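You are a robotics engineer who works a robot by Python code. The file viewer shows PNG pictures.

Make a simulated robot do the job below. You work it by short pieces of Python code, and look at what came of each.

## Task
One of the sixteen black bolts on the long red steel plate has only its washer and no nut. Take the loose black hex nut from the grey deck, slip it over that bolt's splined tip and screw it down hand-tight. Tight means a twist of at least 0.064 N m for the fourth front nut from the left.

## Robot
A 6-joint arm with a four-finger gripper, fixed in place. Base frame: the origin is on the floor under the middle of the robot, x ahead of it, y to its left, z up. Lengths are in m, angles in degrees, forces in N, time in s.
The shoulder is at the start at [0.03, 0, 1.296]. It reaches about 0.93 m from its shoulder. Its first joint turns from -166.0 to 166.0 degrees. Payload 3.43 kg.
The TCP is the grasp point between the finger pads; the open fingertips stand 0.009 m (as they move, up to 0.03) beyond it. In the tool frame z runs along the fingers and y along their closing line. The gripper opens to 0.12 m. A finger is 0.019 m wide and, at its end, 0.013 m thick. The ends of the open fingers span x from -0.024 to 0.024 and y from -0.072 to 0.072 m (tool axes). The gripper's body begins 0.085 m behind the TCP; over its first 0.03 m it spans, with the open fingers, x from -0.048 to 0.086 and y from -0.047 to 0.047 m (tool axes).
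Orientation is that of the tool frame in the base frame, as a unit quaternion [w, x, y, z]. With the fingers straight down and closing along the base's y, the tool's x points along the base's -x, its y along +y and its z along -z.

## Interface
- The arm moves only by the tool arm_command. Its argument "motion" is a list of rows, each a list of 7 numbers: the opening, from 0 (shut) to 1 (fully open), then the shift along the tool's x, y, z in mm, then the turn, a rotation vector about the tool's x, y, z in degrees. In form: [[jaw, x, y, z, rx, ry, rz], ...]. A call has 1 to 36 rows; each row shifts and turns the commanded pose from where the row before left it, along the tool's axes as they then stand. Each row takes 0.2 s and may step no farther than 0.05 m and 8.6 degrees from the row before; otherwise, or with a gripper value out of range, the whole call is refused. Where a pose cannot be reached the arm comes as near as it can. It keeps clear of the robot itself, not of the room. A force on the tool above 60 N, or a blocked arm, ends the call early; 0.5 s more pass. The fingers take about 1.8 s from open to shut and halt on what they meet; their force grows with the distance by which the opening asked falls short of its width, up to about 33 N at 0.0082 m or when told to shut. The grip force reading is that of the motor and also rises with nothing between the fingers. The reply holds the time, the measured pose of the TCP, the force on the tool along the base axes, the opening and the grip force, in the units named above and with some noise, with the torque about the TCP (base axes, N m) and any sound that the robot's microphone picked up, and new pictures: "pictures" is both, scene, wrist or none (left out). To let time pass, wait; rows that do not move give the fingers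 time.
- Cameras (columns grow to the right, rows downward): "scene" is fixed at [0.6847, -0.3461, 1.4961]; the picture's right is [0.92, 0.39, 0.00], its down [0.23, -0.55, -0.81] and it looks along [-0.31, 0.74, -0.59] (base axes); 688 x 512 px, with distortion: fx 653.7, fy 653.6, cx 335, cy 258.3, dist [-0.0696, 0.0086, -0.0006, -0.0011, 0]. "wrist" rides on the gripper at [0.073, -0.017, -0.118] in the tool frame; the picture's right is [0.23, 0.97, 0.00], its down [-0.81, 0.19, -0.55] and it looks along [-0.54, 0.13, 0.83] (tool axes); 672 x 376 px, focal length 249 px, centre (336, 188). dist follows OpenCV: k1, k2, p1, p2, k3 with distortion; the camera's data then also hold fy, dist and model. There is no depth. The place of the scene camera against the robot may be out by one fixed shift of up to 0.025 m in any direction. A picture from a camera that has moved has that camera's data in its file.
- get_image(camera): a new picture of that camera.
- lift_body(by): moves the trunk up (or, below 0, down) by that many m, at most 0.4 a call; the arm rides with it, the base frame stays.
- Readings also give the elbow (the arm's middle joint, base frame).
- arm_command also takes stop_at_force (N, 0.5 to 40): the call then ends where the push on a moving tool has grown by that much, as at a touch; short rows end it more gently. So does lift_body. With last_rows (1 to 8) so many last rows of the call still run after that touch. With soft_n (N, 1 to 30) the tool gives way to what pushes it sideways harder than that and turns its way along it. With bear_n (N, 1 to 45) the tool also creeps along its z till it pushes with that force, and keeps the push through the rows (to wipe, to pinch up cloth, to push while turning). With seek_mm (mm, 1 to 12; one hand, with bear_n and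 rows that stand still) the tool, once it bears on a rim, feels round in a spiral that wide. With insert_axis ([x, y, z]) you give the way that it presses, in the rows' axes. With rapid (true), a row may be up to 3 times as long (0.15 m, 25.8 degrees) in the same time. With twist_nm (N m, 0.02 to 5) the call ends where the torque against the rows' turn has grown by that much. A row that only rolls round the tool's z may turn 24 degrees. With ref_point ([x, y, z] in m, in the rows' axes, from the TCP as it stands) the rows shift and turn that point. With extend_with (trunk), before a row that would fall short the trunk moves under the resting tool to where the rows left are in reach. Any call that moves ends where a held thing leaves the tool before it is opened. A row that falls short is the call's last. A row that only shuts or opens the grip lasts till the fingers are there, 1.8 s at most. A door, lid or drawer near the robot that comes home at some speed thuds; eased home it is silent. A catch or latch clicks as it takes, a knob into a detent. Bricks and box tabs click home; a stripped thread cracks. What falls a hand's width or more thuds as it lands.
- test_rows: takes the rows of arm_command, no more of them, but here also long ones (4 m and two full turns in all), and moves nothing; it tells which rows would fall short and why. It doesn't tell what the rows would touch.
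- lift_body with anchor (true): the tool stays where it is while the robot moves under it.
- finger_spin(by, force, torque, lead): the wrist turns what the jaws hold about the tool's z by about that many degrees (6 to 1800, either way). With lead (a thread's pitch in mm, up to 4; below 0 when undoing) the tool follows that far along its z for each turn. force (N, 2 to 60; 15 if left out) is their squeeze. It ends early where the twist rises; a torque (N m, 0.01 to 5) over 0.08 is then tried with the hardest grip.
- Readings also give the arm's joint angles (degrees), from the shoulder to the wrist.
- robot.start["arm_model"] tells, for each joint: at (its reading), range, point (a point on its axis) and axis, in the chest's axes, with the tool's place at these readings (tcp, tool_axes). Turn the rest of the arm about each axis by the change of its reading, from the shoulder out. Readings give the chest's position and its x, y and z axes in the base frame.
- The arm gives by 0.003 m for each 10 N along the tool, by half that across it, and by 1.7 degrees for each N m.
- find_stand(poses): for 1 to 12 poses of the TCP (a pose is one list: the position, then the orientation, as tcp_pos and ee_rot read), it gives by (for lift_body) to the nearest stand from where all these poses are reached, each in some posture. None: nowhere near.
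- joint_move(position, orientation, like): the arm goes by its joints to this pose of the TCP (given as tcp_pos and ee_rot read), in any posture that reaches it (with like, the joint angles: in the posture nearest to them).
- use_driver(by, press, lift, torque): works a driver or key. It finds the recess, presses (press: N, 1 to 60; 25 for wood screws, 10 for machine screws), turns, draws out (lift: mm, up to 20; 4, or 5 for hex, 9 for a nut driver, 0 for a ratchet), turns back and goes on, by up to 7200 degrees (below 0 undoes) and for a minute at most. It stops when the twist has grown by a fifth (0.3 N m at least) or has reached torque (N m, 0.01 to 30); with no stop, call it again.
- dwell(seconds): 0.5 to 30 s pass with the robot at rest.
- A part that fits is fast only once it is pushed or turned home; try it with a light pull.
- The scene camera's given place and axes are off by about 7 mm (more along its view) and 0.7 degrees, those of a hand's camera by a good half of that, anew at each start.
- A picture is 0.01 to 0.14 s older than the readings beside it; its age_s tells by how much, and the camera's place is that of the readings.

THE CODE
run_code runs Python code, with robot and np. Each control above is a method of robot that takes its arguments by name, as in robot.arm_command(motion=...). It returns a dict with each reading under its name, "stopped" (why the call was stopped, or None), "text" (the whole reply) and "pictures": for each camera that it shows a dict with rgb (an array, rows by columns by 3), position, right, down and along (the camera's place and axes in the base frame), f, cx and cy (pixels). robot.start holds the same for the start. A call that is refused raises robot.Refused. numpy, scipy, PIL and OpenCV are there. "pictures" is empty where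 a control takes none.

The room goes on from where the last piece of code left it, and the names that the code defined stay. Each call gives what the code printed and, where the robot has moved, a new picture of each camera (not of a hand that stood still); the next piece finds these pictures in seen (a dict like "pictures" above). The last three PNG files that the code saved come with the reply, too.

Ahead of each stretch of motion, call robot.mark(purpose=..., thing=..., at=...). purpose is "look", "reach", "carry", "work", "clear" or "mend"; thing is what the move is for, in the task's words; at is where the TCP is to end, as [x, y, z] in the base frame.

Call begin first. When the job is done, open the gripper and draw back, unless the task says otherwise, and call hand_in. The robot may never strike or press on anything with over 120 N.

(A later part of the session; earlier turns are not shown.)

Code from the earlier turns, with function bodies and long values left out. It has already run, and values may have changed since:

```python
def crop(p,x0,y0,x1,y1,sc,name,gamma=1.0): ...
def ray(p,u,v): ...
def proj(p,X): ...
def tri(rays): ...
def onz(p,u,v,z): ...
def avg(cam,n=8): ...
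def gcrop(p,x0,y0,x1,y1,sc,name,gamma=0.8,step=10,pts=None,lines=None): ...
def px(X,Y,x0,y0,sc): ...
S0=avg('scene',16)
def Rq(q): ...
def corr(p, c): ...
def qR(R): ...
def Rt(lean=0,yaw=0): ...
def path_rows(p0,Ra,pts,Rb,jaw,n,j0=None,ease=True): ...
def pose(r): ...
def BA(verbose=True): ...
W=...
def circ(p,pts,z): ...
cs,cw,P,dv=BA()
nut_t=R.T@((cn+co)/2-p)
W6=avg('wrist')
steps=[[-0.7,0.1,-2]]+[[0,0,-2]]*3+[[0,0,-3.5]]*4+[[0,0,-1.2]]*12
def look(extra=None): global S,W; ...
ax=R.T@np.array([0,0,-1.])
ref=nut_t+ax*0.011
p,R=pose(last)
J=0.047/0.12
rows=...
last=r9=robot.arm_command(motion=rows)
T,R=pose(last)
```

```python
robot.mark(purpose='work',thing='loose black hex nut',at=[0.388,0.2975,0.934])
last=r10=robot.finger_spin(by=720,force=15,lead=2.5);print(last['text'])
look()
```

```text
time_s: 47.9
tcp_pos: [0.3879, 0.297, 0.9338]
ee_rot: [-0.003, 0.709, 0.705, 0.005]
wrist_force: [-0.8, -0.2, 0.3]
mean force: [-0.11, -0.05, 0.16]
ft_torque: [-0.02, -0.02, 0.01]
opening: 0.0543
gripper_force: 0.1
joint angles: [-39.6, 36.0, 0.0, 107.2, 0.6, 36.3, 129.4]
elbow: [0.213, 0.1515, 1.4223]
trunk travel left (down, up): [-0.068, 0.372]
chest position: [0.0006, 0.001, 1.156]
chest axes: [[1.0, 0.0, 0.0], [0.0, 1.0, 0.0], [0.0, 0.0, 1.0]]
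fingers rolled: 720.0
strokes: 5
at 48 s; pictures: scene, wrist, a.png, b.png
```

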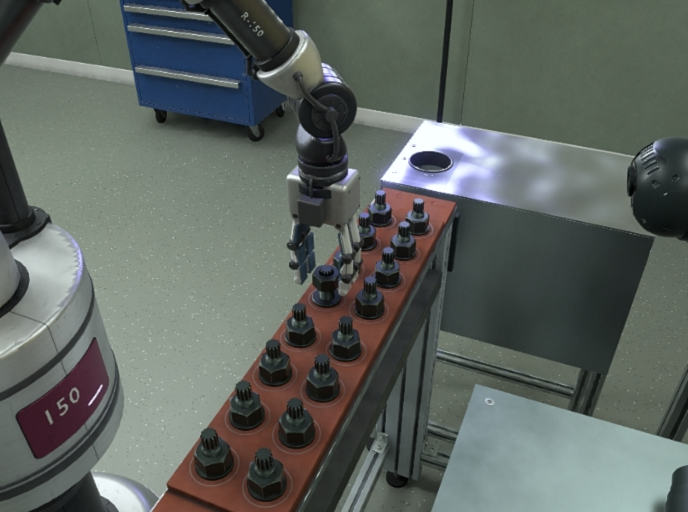

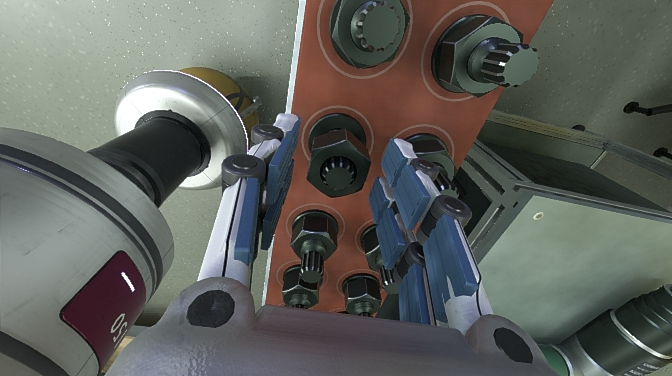

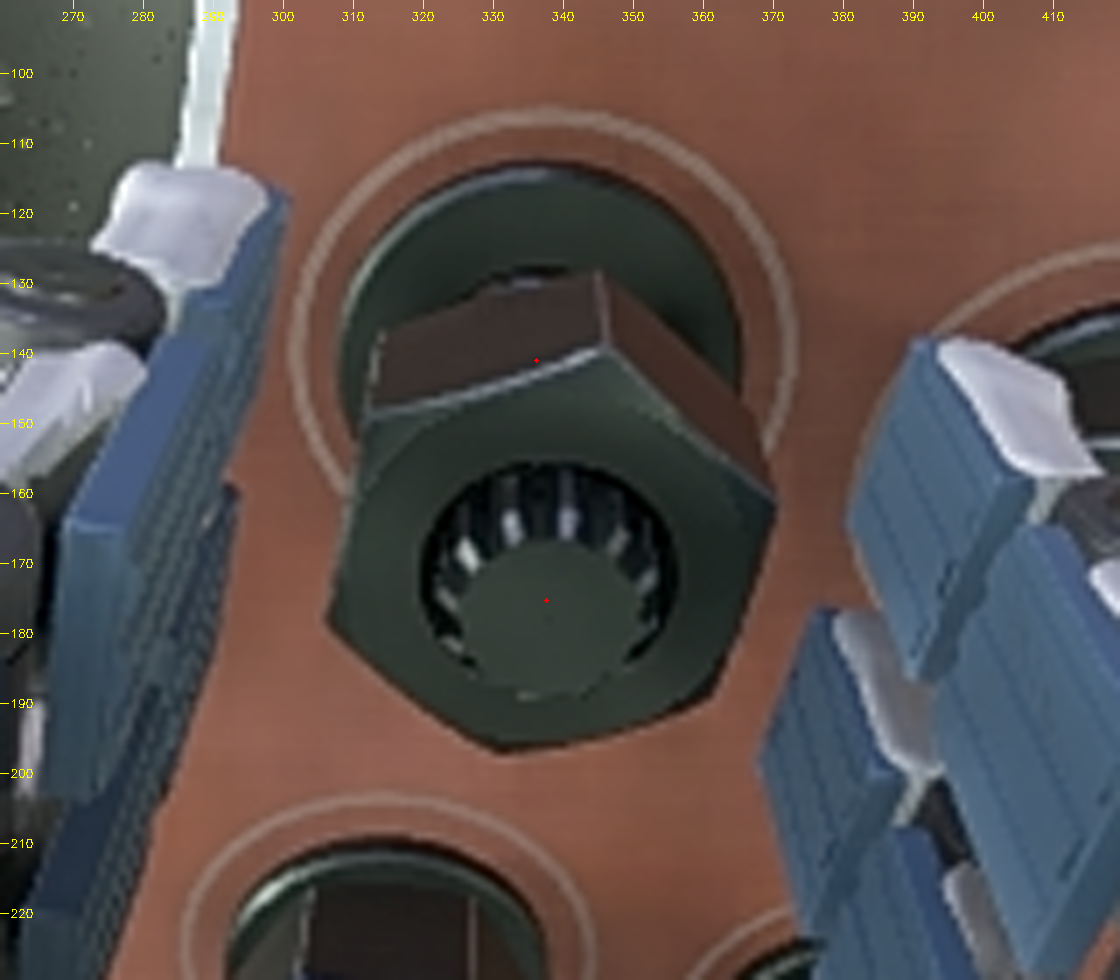

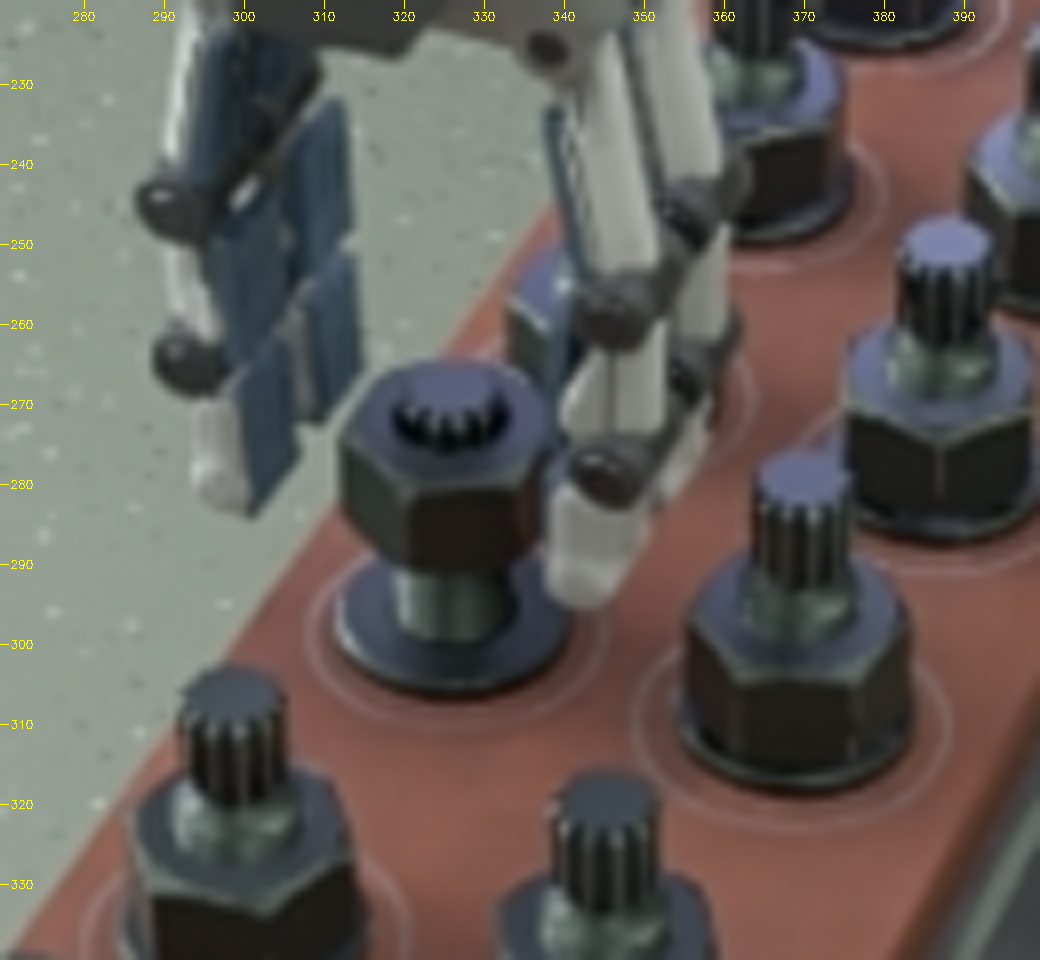

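```python
robot.mark(purpose='work',thing='loose black hex nut',at=[0.388,0.2975,0.921])
last=r11=robot.finger_spin(by=1800,force=15,lead=2.5);print(last['text'])
look()
```

```text
time_s: 111.9
tcp_pos: [0.3872, 0.2987, 0.9221]
ee_rot: [-0.002, 0.825, 0.565, 0.002]
wrist_force: [0.2, 0.3, 0.6]
mean force: [-0.18, 0.33, -0.41]
ft_torque: [0.0, 0.02, 0.05]
opening: 0.0543
gripper_force: 0.1
joint angles: [-39.7, 37.4, 0.0, 107.0, 0.2, 35.3, 150.7]
elbow: [0.2163, 0.155, 1.4147]
trunk travel left (down, up): [-0.068, 0.372]
chest position: [0.0006, 0.001, 1.156]
chest axes: [[1.0, 0.0, 0.0], [0.0, 1.0, 0.0], [0.0, 0.0, 1.0]]
fingers rolled: 1640.0
strokes: 10
at 112 s; pictures: scene, wrist, a.png, b.png
```

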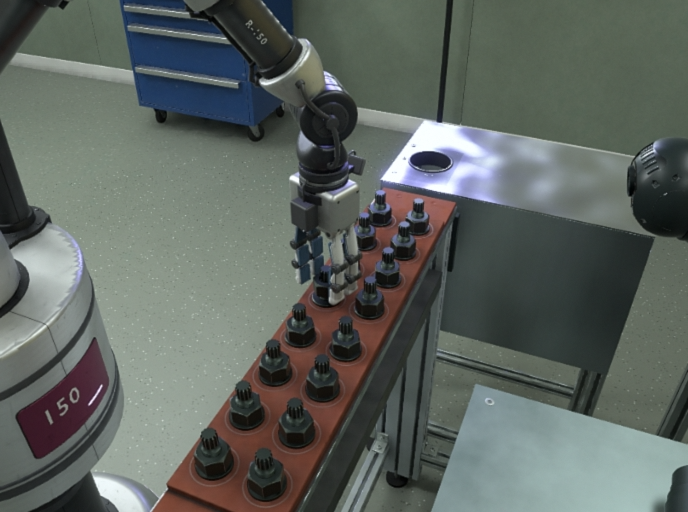

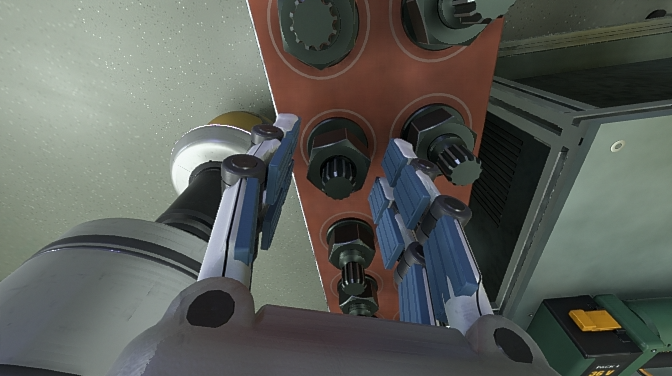

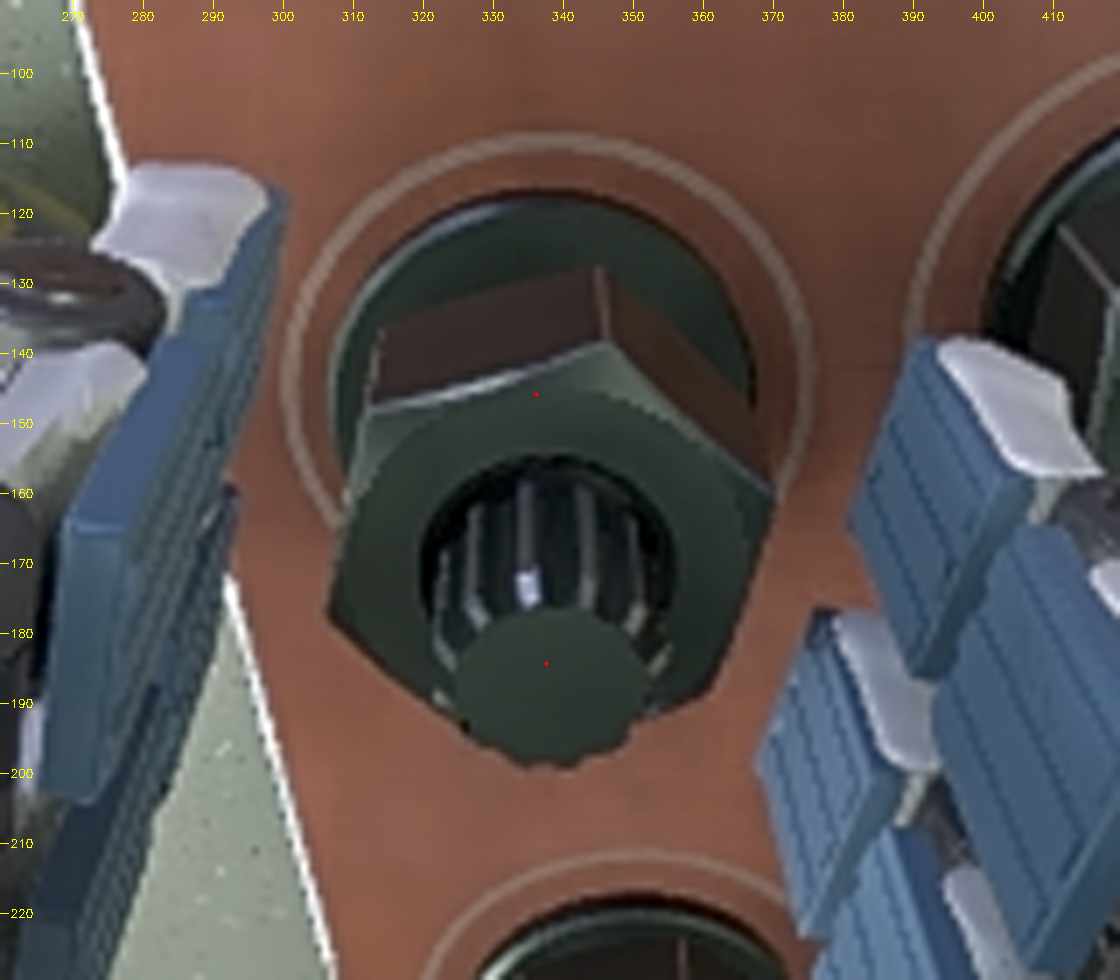

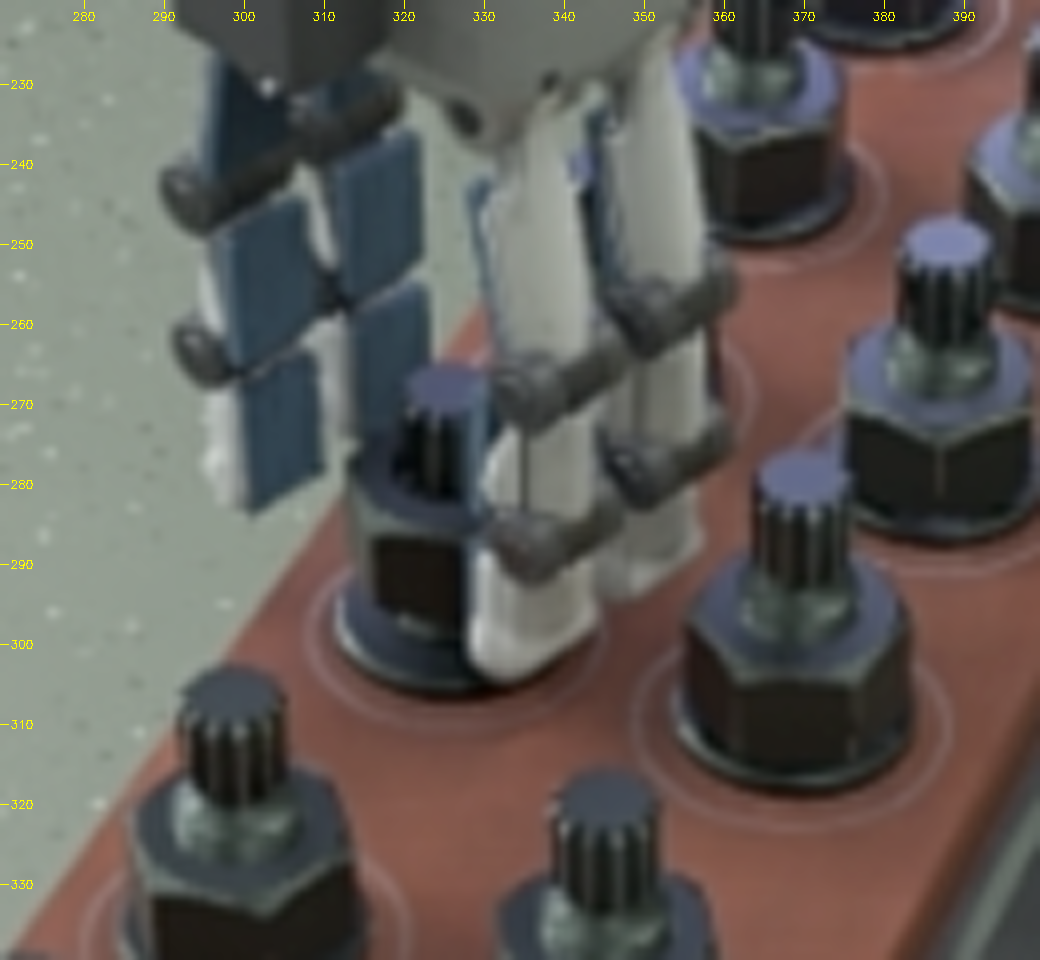

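```python
robot.mark(purpose='work',thing='loose black hex nut',at=[0.3875,0.298,0.911])
J=0.046/0.12
rows=[[J,0,0,-0.2,0,0,-a] for a in (18,24,24,24,24,24,24,18)]
last=robot.arm_command(motion=rows);print(last['text'])
if last['stopped'] is None:
    last=r12=robot.finger_spin(by=1800,force=15,lead=2.5,torque=0.15);print(last['text'])
look()
```

```text
time_s: 114.1
tcp_pos: [0.387, 0.2978, 0.9237]
ee_rot: [0.001, -0.566, 0.824, 0.001]
wrist_force: [-0.4, -0.3, 0.0]
ft_torque: [0.02, -0.02, -0.01]
opening: 0.0451
gripper_force: 0.0
joint angles: [-39.7, 37.3, 0.0, 107.0, 0.4, 35.5, -29.5]
elbow: [0.2176, 0.1598, 1.4168]
joints allow a turn about the tool's z of: [200.0, -140.0]
trunk travel left (down, up): [-0.068, 0.372]
chest position: [0.0006, 0.0008, 1.156]
chest axes: [[1.0, 0.0, 0.0], [0.0, 1.0, 0.0002], [0.0, -0.0002, 1.0]]
time_s: 178.5
tcp_pos: [0.3878, 0.2974, 0.9118]
ee_rot: [0.001, -0.378, 0.926, 0.0]
wrist_force: [0.3, -0.3, -0.3]
mean force: [-0.01, -0.06, -0.09]
ft_torque: [0.03, 0.0, -0.06]
opening: 0.0544
gripper_force: 0.0
joint angles: [-39.8, 38.8, 0.0, 107.0, 0.0, 33.9, -4.6]
elbow: [0.2235, 0.1577, 1.4085]
trunk travel left (down, up): [-0.068, 0.372]
chest position: [0.0006, 0.001, 1.156]
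chest axes: [[1.0, 0.0, 0.0], [0.0, 1.0, 0.0], [0.0, 0.0, 1.0]]
fingers rolled: 1517.0
strokes: 11
stopped: the twist at the wrist rose to the torque asked for
at 179 s; pictures: scene, wrist, a.png, b.png
```

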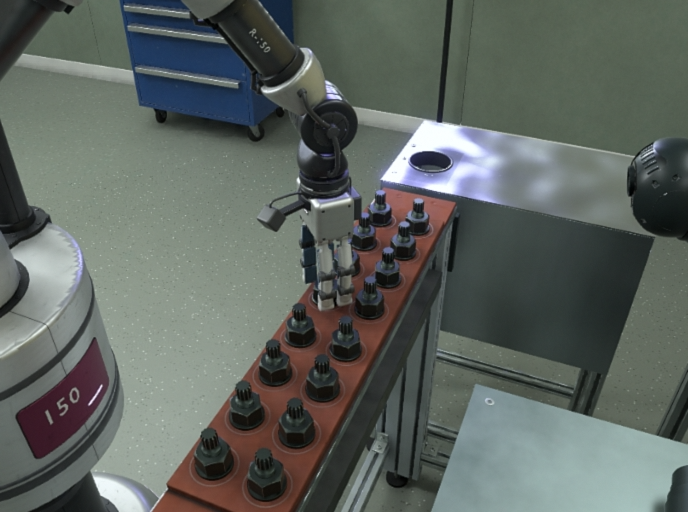

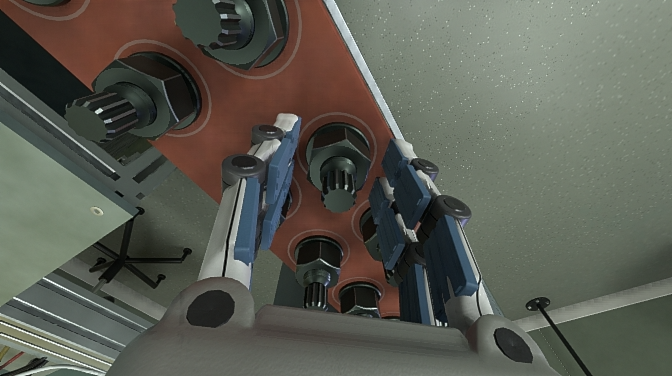

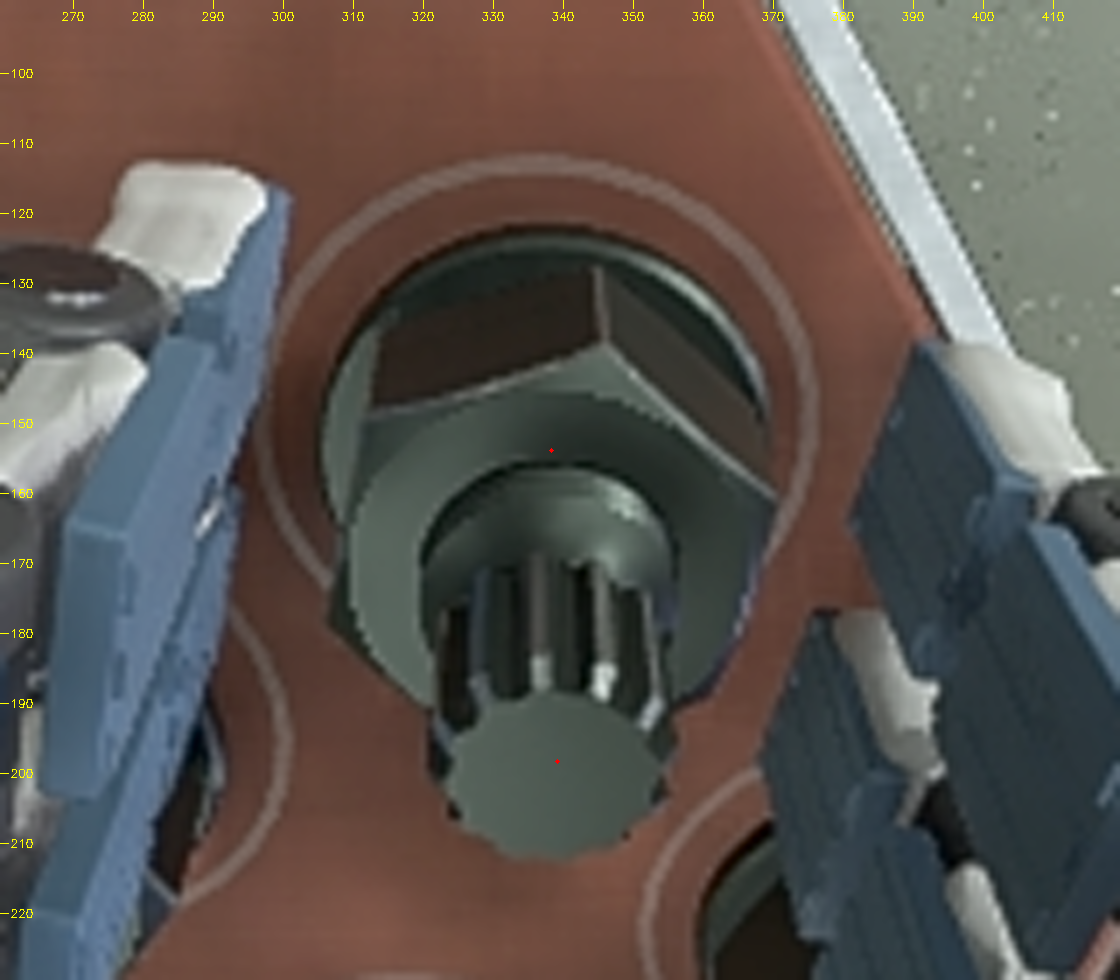

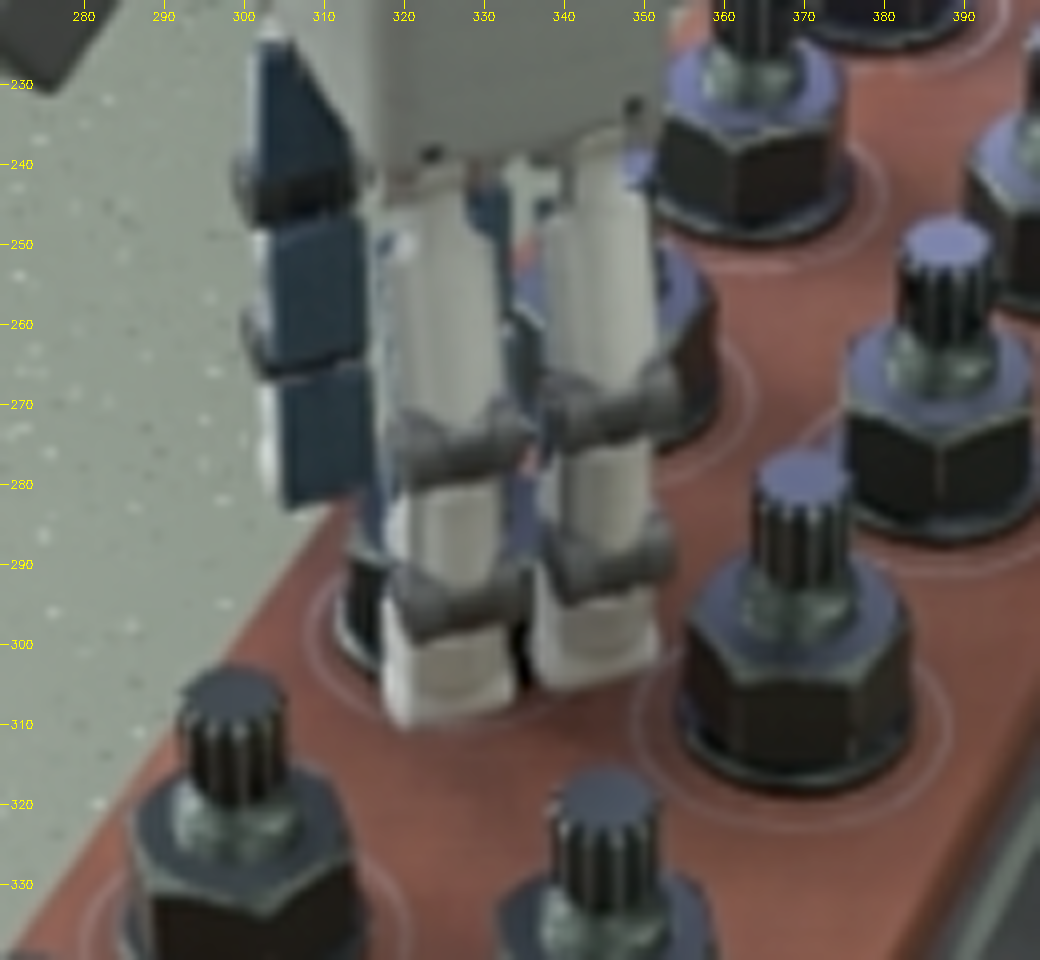

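```python
W12=W
Wc=corr(W12,cw+dv[5])
def pp(L): return [px(*c,260,90,7) for c in L]
def zfit(p,pts,xy):
    zs=np.arange(0.85,0.95,0.0002);e=[np.linalg.norm(circ(p,pts,z)[0][:2]-xy) for z in zs];i=np.argmin(e);return zs[i],e[i],circ(p,pts,zs[i])[1]
tip=pp([(443,780),(555,692),(668,780),(555,861)])
top=pp([(348,560),(548,392),(752,560),(400,682),(700,675)])
wash=pp([(321,440),(548,228),(771,440),(385,292),(708,292)])
ring=pp([(265,425),(540,160),(813,425),(345,240),(733,240),(325,580)])
ct,rt=circ(Wc,tip,0.9253);print(ct,rt)
for n,q in(('top',top),('wash',wash),('ring',ring)): print(n,zfit(Wc,q,ct[:2]))
# neighbour nut tops from W1 and the scene
Sc=corr(S0,cs)
def hexl(c,z,a0,r=0.0206): return np.array([[c[0]+r*np.cos(np.radians(a0+60*i)),c[1]+r*np.sin(np.radians(a0+60*i)),z] for i in range(7)])
def cir(c,z,r): return np.array([[c[0]+r*np.cos(a),c[1]+r*np.sin(a),z] for a in np.linspace(0,2*np.pi,50)])
W6c=corr(W6,cw+dv[5])
gcrop(W6,385,105,465,190,12,'a.png',0.6,lines=[proj(W6c,cir(P['F6'],0.898,0.0174))])
gcrop(W12,290,105,385,220,9,'b.png',0.55,lines=[proj(Wc,cir(ct,0.898,0.0174))])
gcrop(W12,50,0,310,160,4,'c.png',0.55,step=20,lines=[proj(Wc,cir(P['B4']+ct-P['F5'],0.898,0.0174))])
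```

```text
[0.38872088 0.29949588 0.9253    ] 0.007970102761835058
top (np.float64(0.895399999999995), np.float64(0.0001054283156470168), np.float64(0.0174847269572805))
wash (np.float64(0.8701999999999978), np.float64(8.866288957975507e-05), np.float64(0.02233854666702179))
ring (np.float64(0.867799999999998), np.float64(0.0008283038854833225), np.float64(0.027646637284351395))
at 179 s; pictures: a.png, b.png, c.png
```

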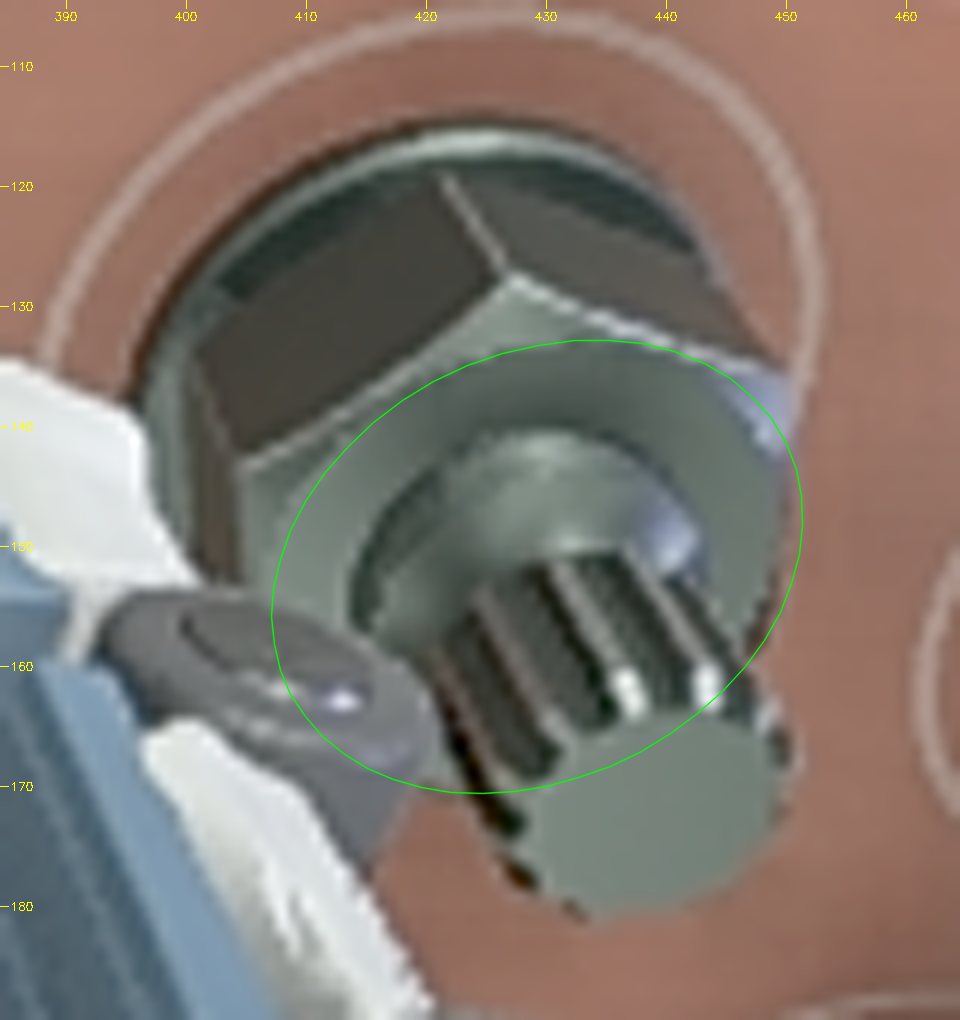

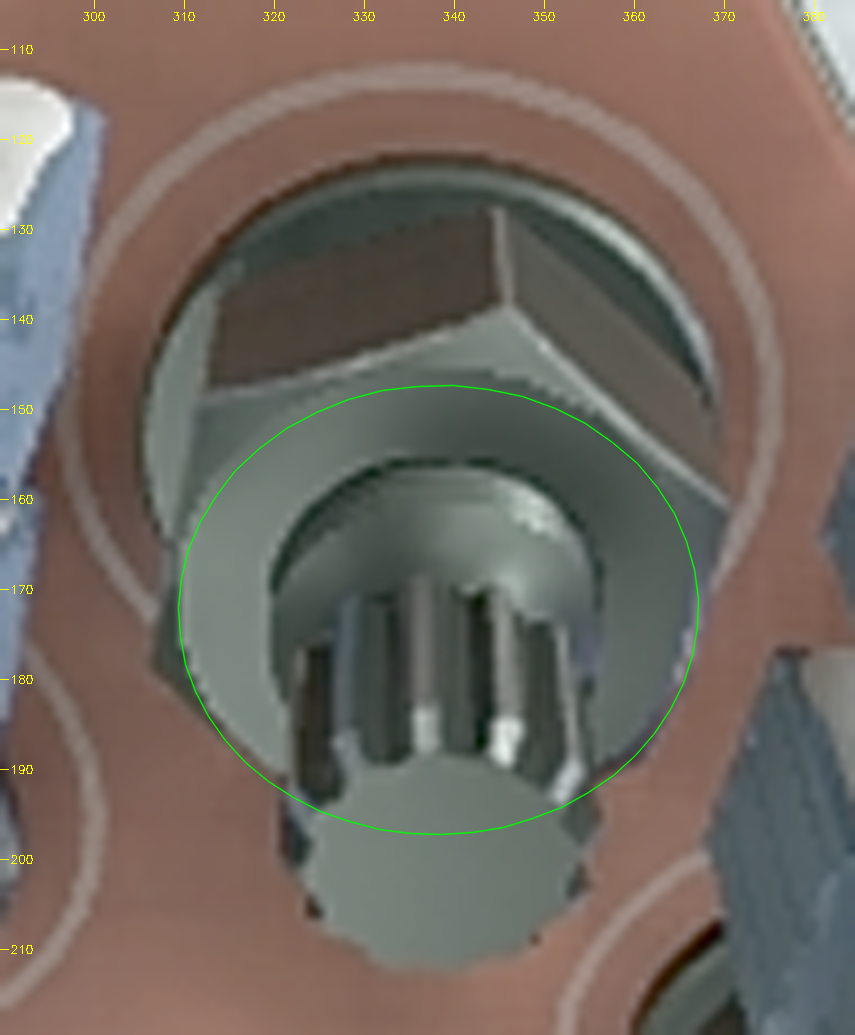

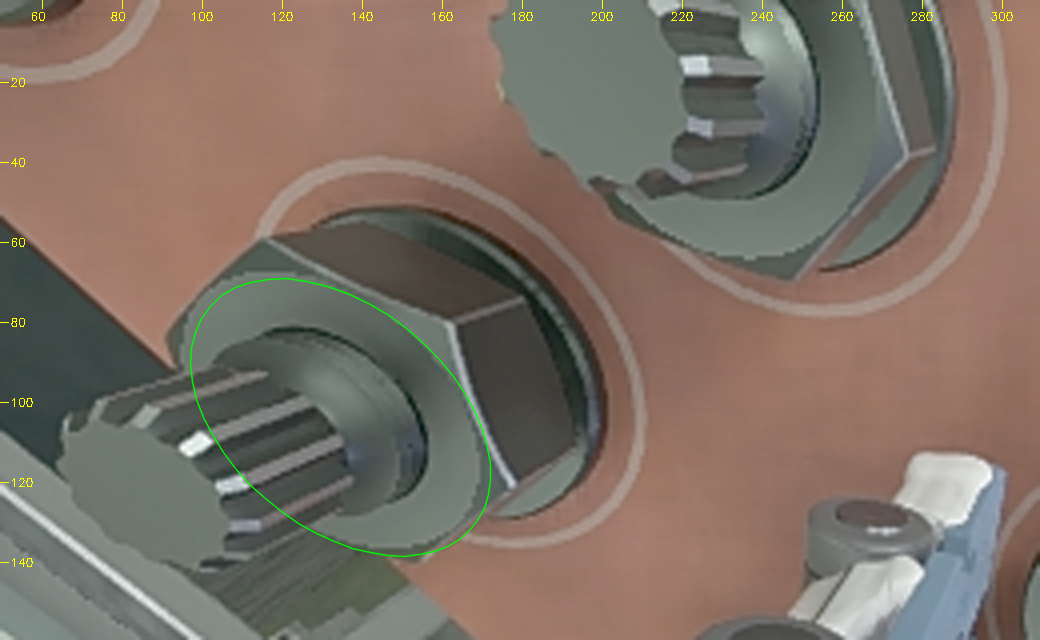

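```python
p,R=pose(last)
tgt=[0.375,0.297,1.06]
rows=path_rows(p,R,[[p[0],p[1],0.985],tgt],R,0.453,9)
for i,j in zip(range(4,9),(0.56,0.67,0.78,0.89,1.0)): rows[i][0]=j
robot.mark(purpose='clear',thing='loose black hex nut',at=tgt)
last=robot.arm_command(motion=rows);print(last['text'])
S=avg('scene',16);W=avg('wrist')
Sc=corr(S0,cs)
gcrop(S,275,230,400,350,8,'a.png',0.7,lines=[proj(Sc,cir(P[k],0.8958,0.0174)) for k in('F4','F5','F6','B5')])
gcrop(S,275,230,400,350,8,'b.png',0.7)
```

```text
time_s: 180.8
tcp_pos: [0.3741, 0.2978, 1.0577]
ee_rot: [0.003, -0.378, 0.926, 0.001]
wrist_force: [1.3, -1.0, -1.1]
ft_torque: [-0.03, 0.01, 0.01]
opening: 0.1197
gripper_force: 0.0
joint angles: [-40.9, 22.2, 0.0, 104.2, 0.0, 53.2, -3.5]
elbow: [0.1561, 0.1086, 1.4695]
joints allow a turn about the tool's z of: [170.0, -170.0]
trunk travel left (down, up): [-0.068, 0.372]
chest position: [0.0007, 0.0011, 1.156]
chest axes: [[1.0, 0.0, -0.0001], [0.0, 1.0, -0.0001], [0.0001, 0.0001, 1.0]]
at 181 s; pictures: scene, wrist, a.png, b.png
```

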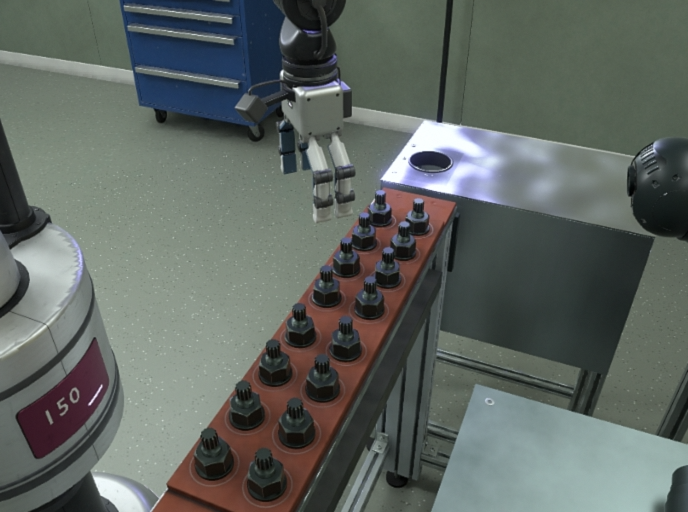

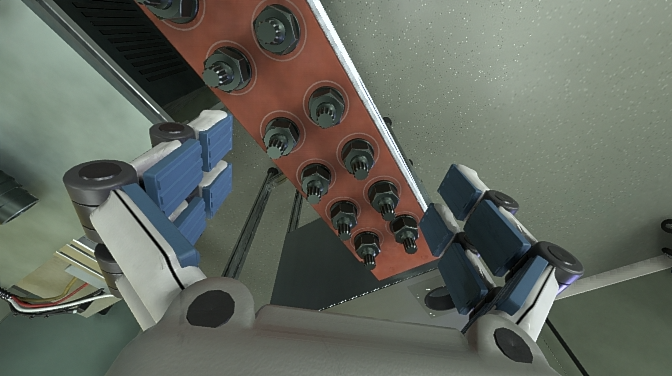

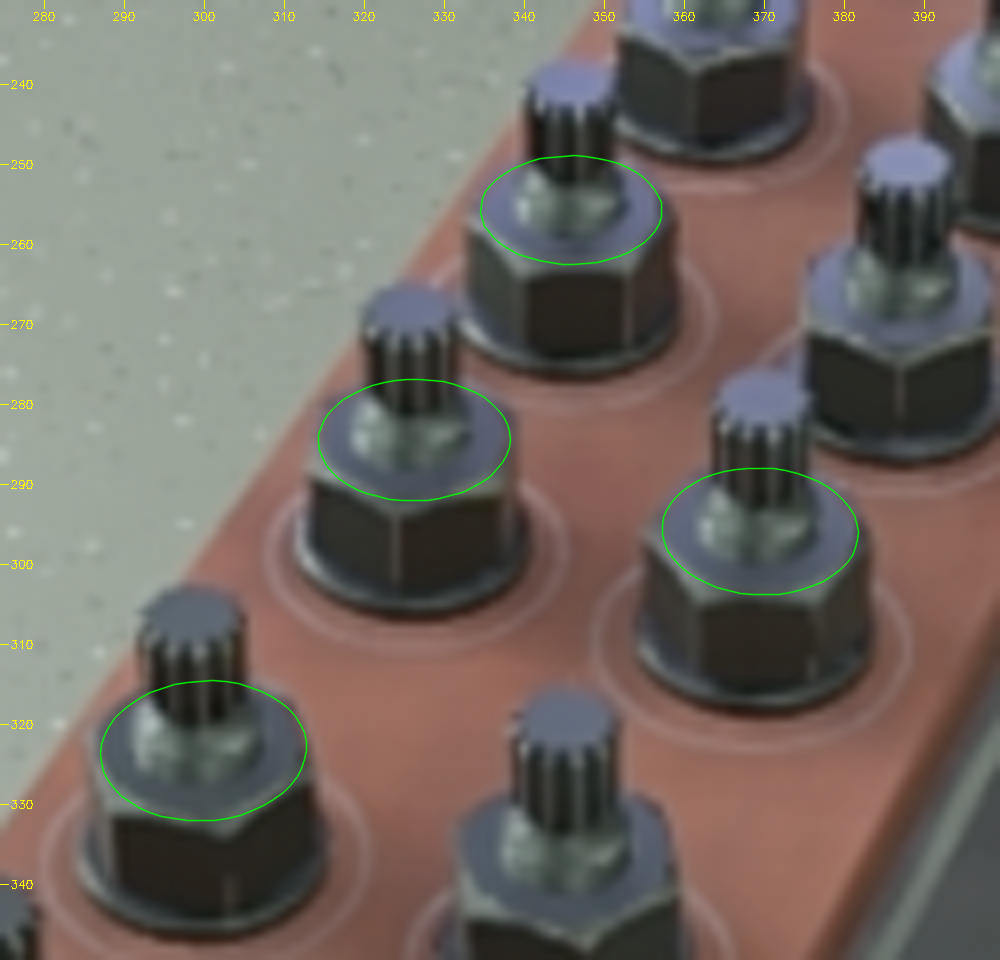

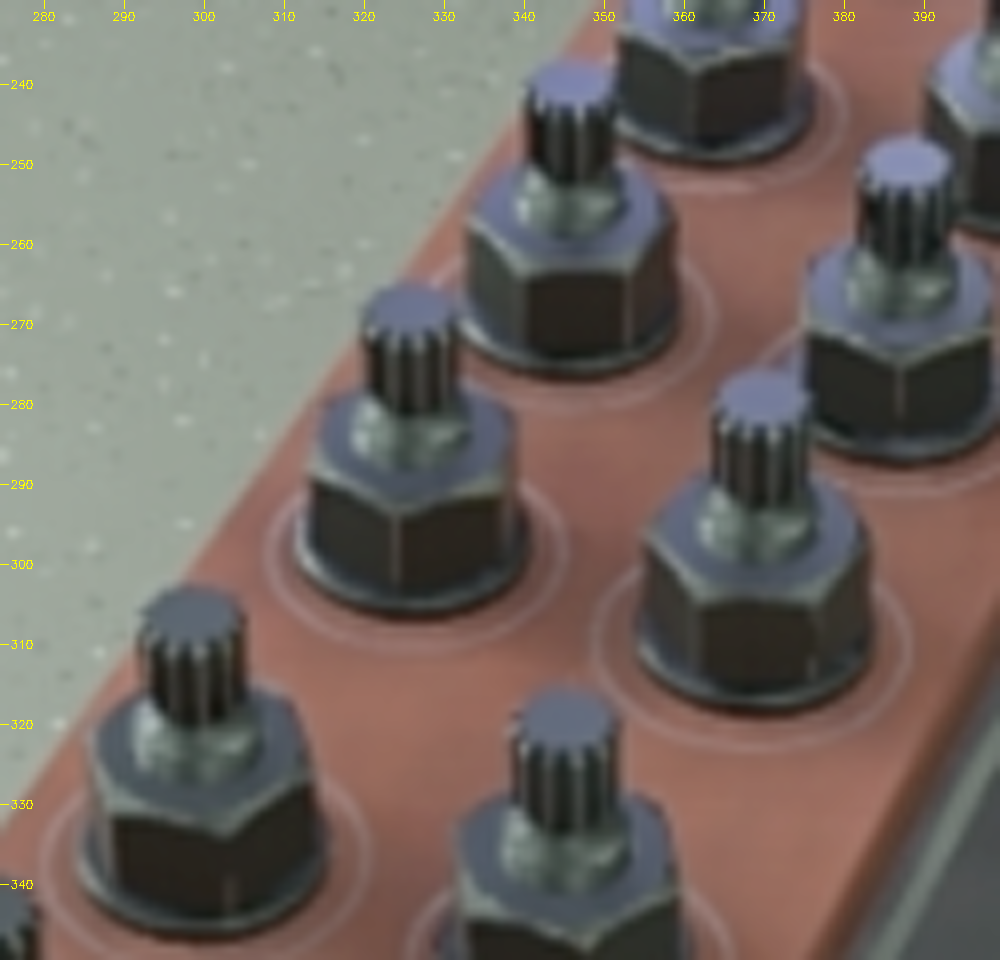

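Request:
hand_in()

```text
Handed in.
```

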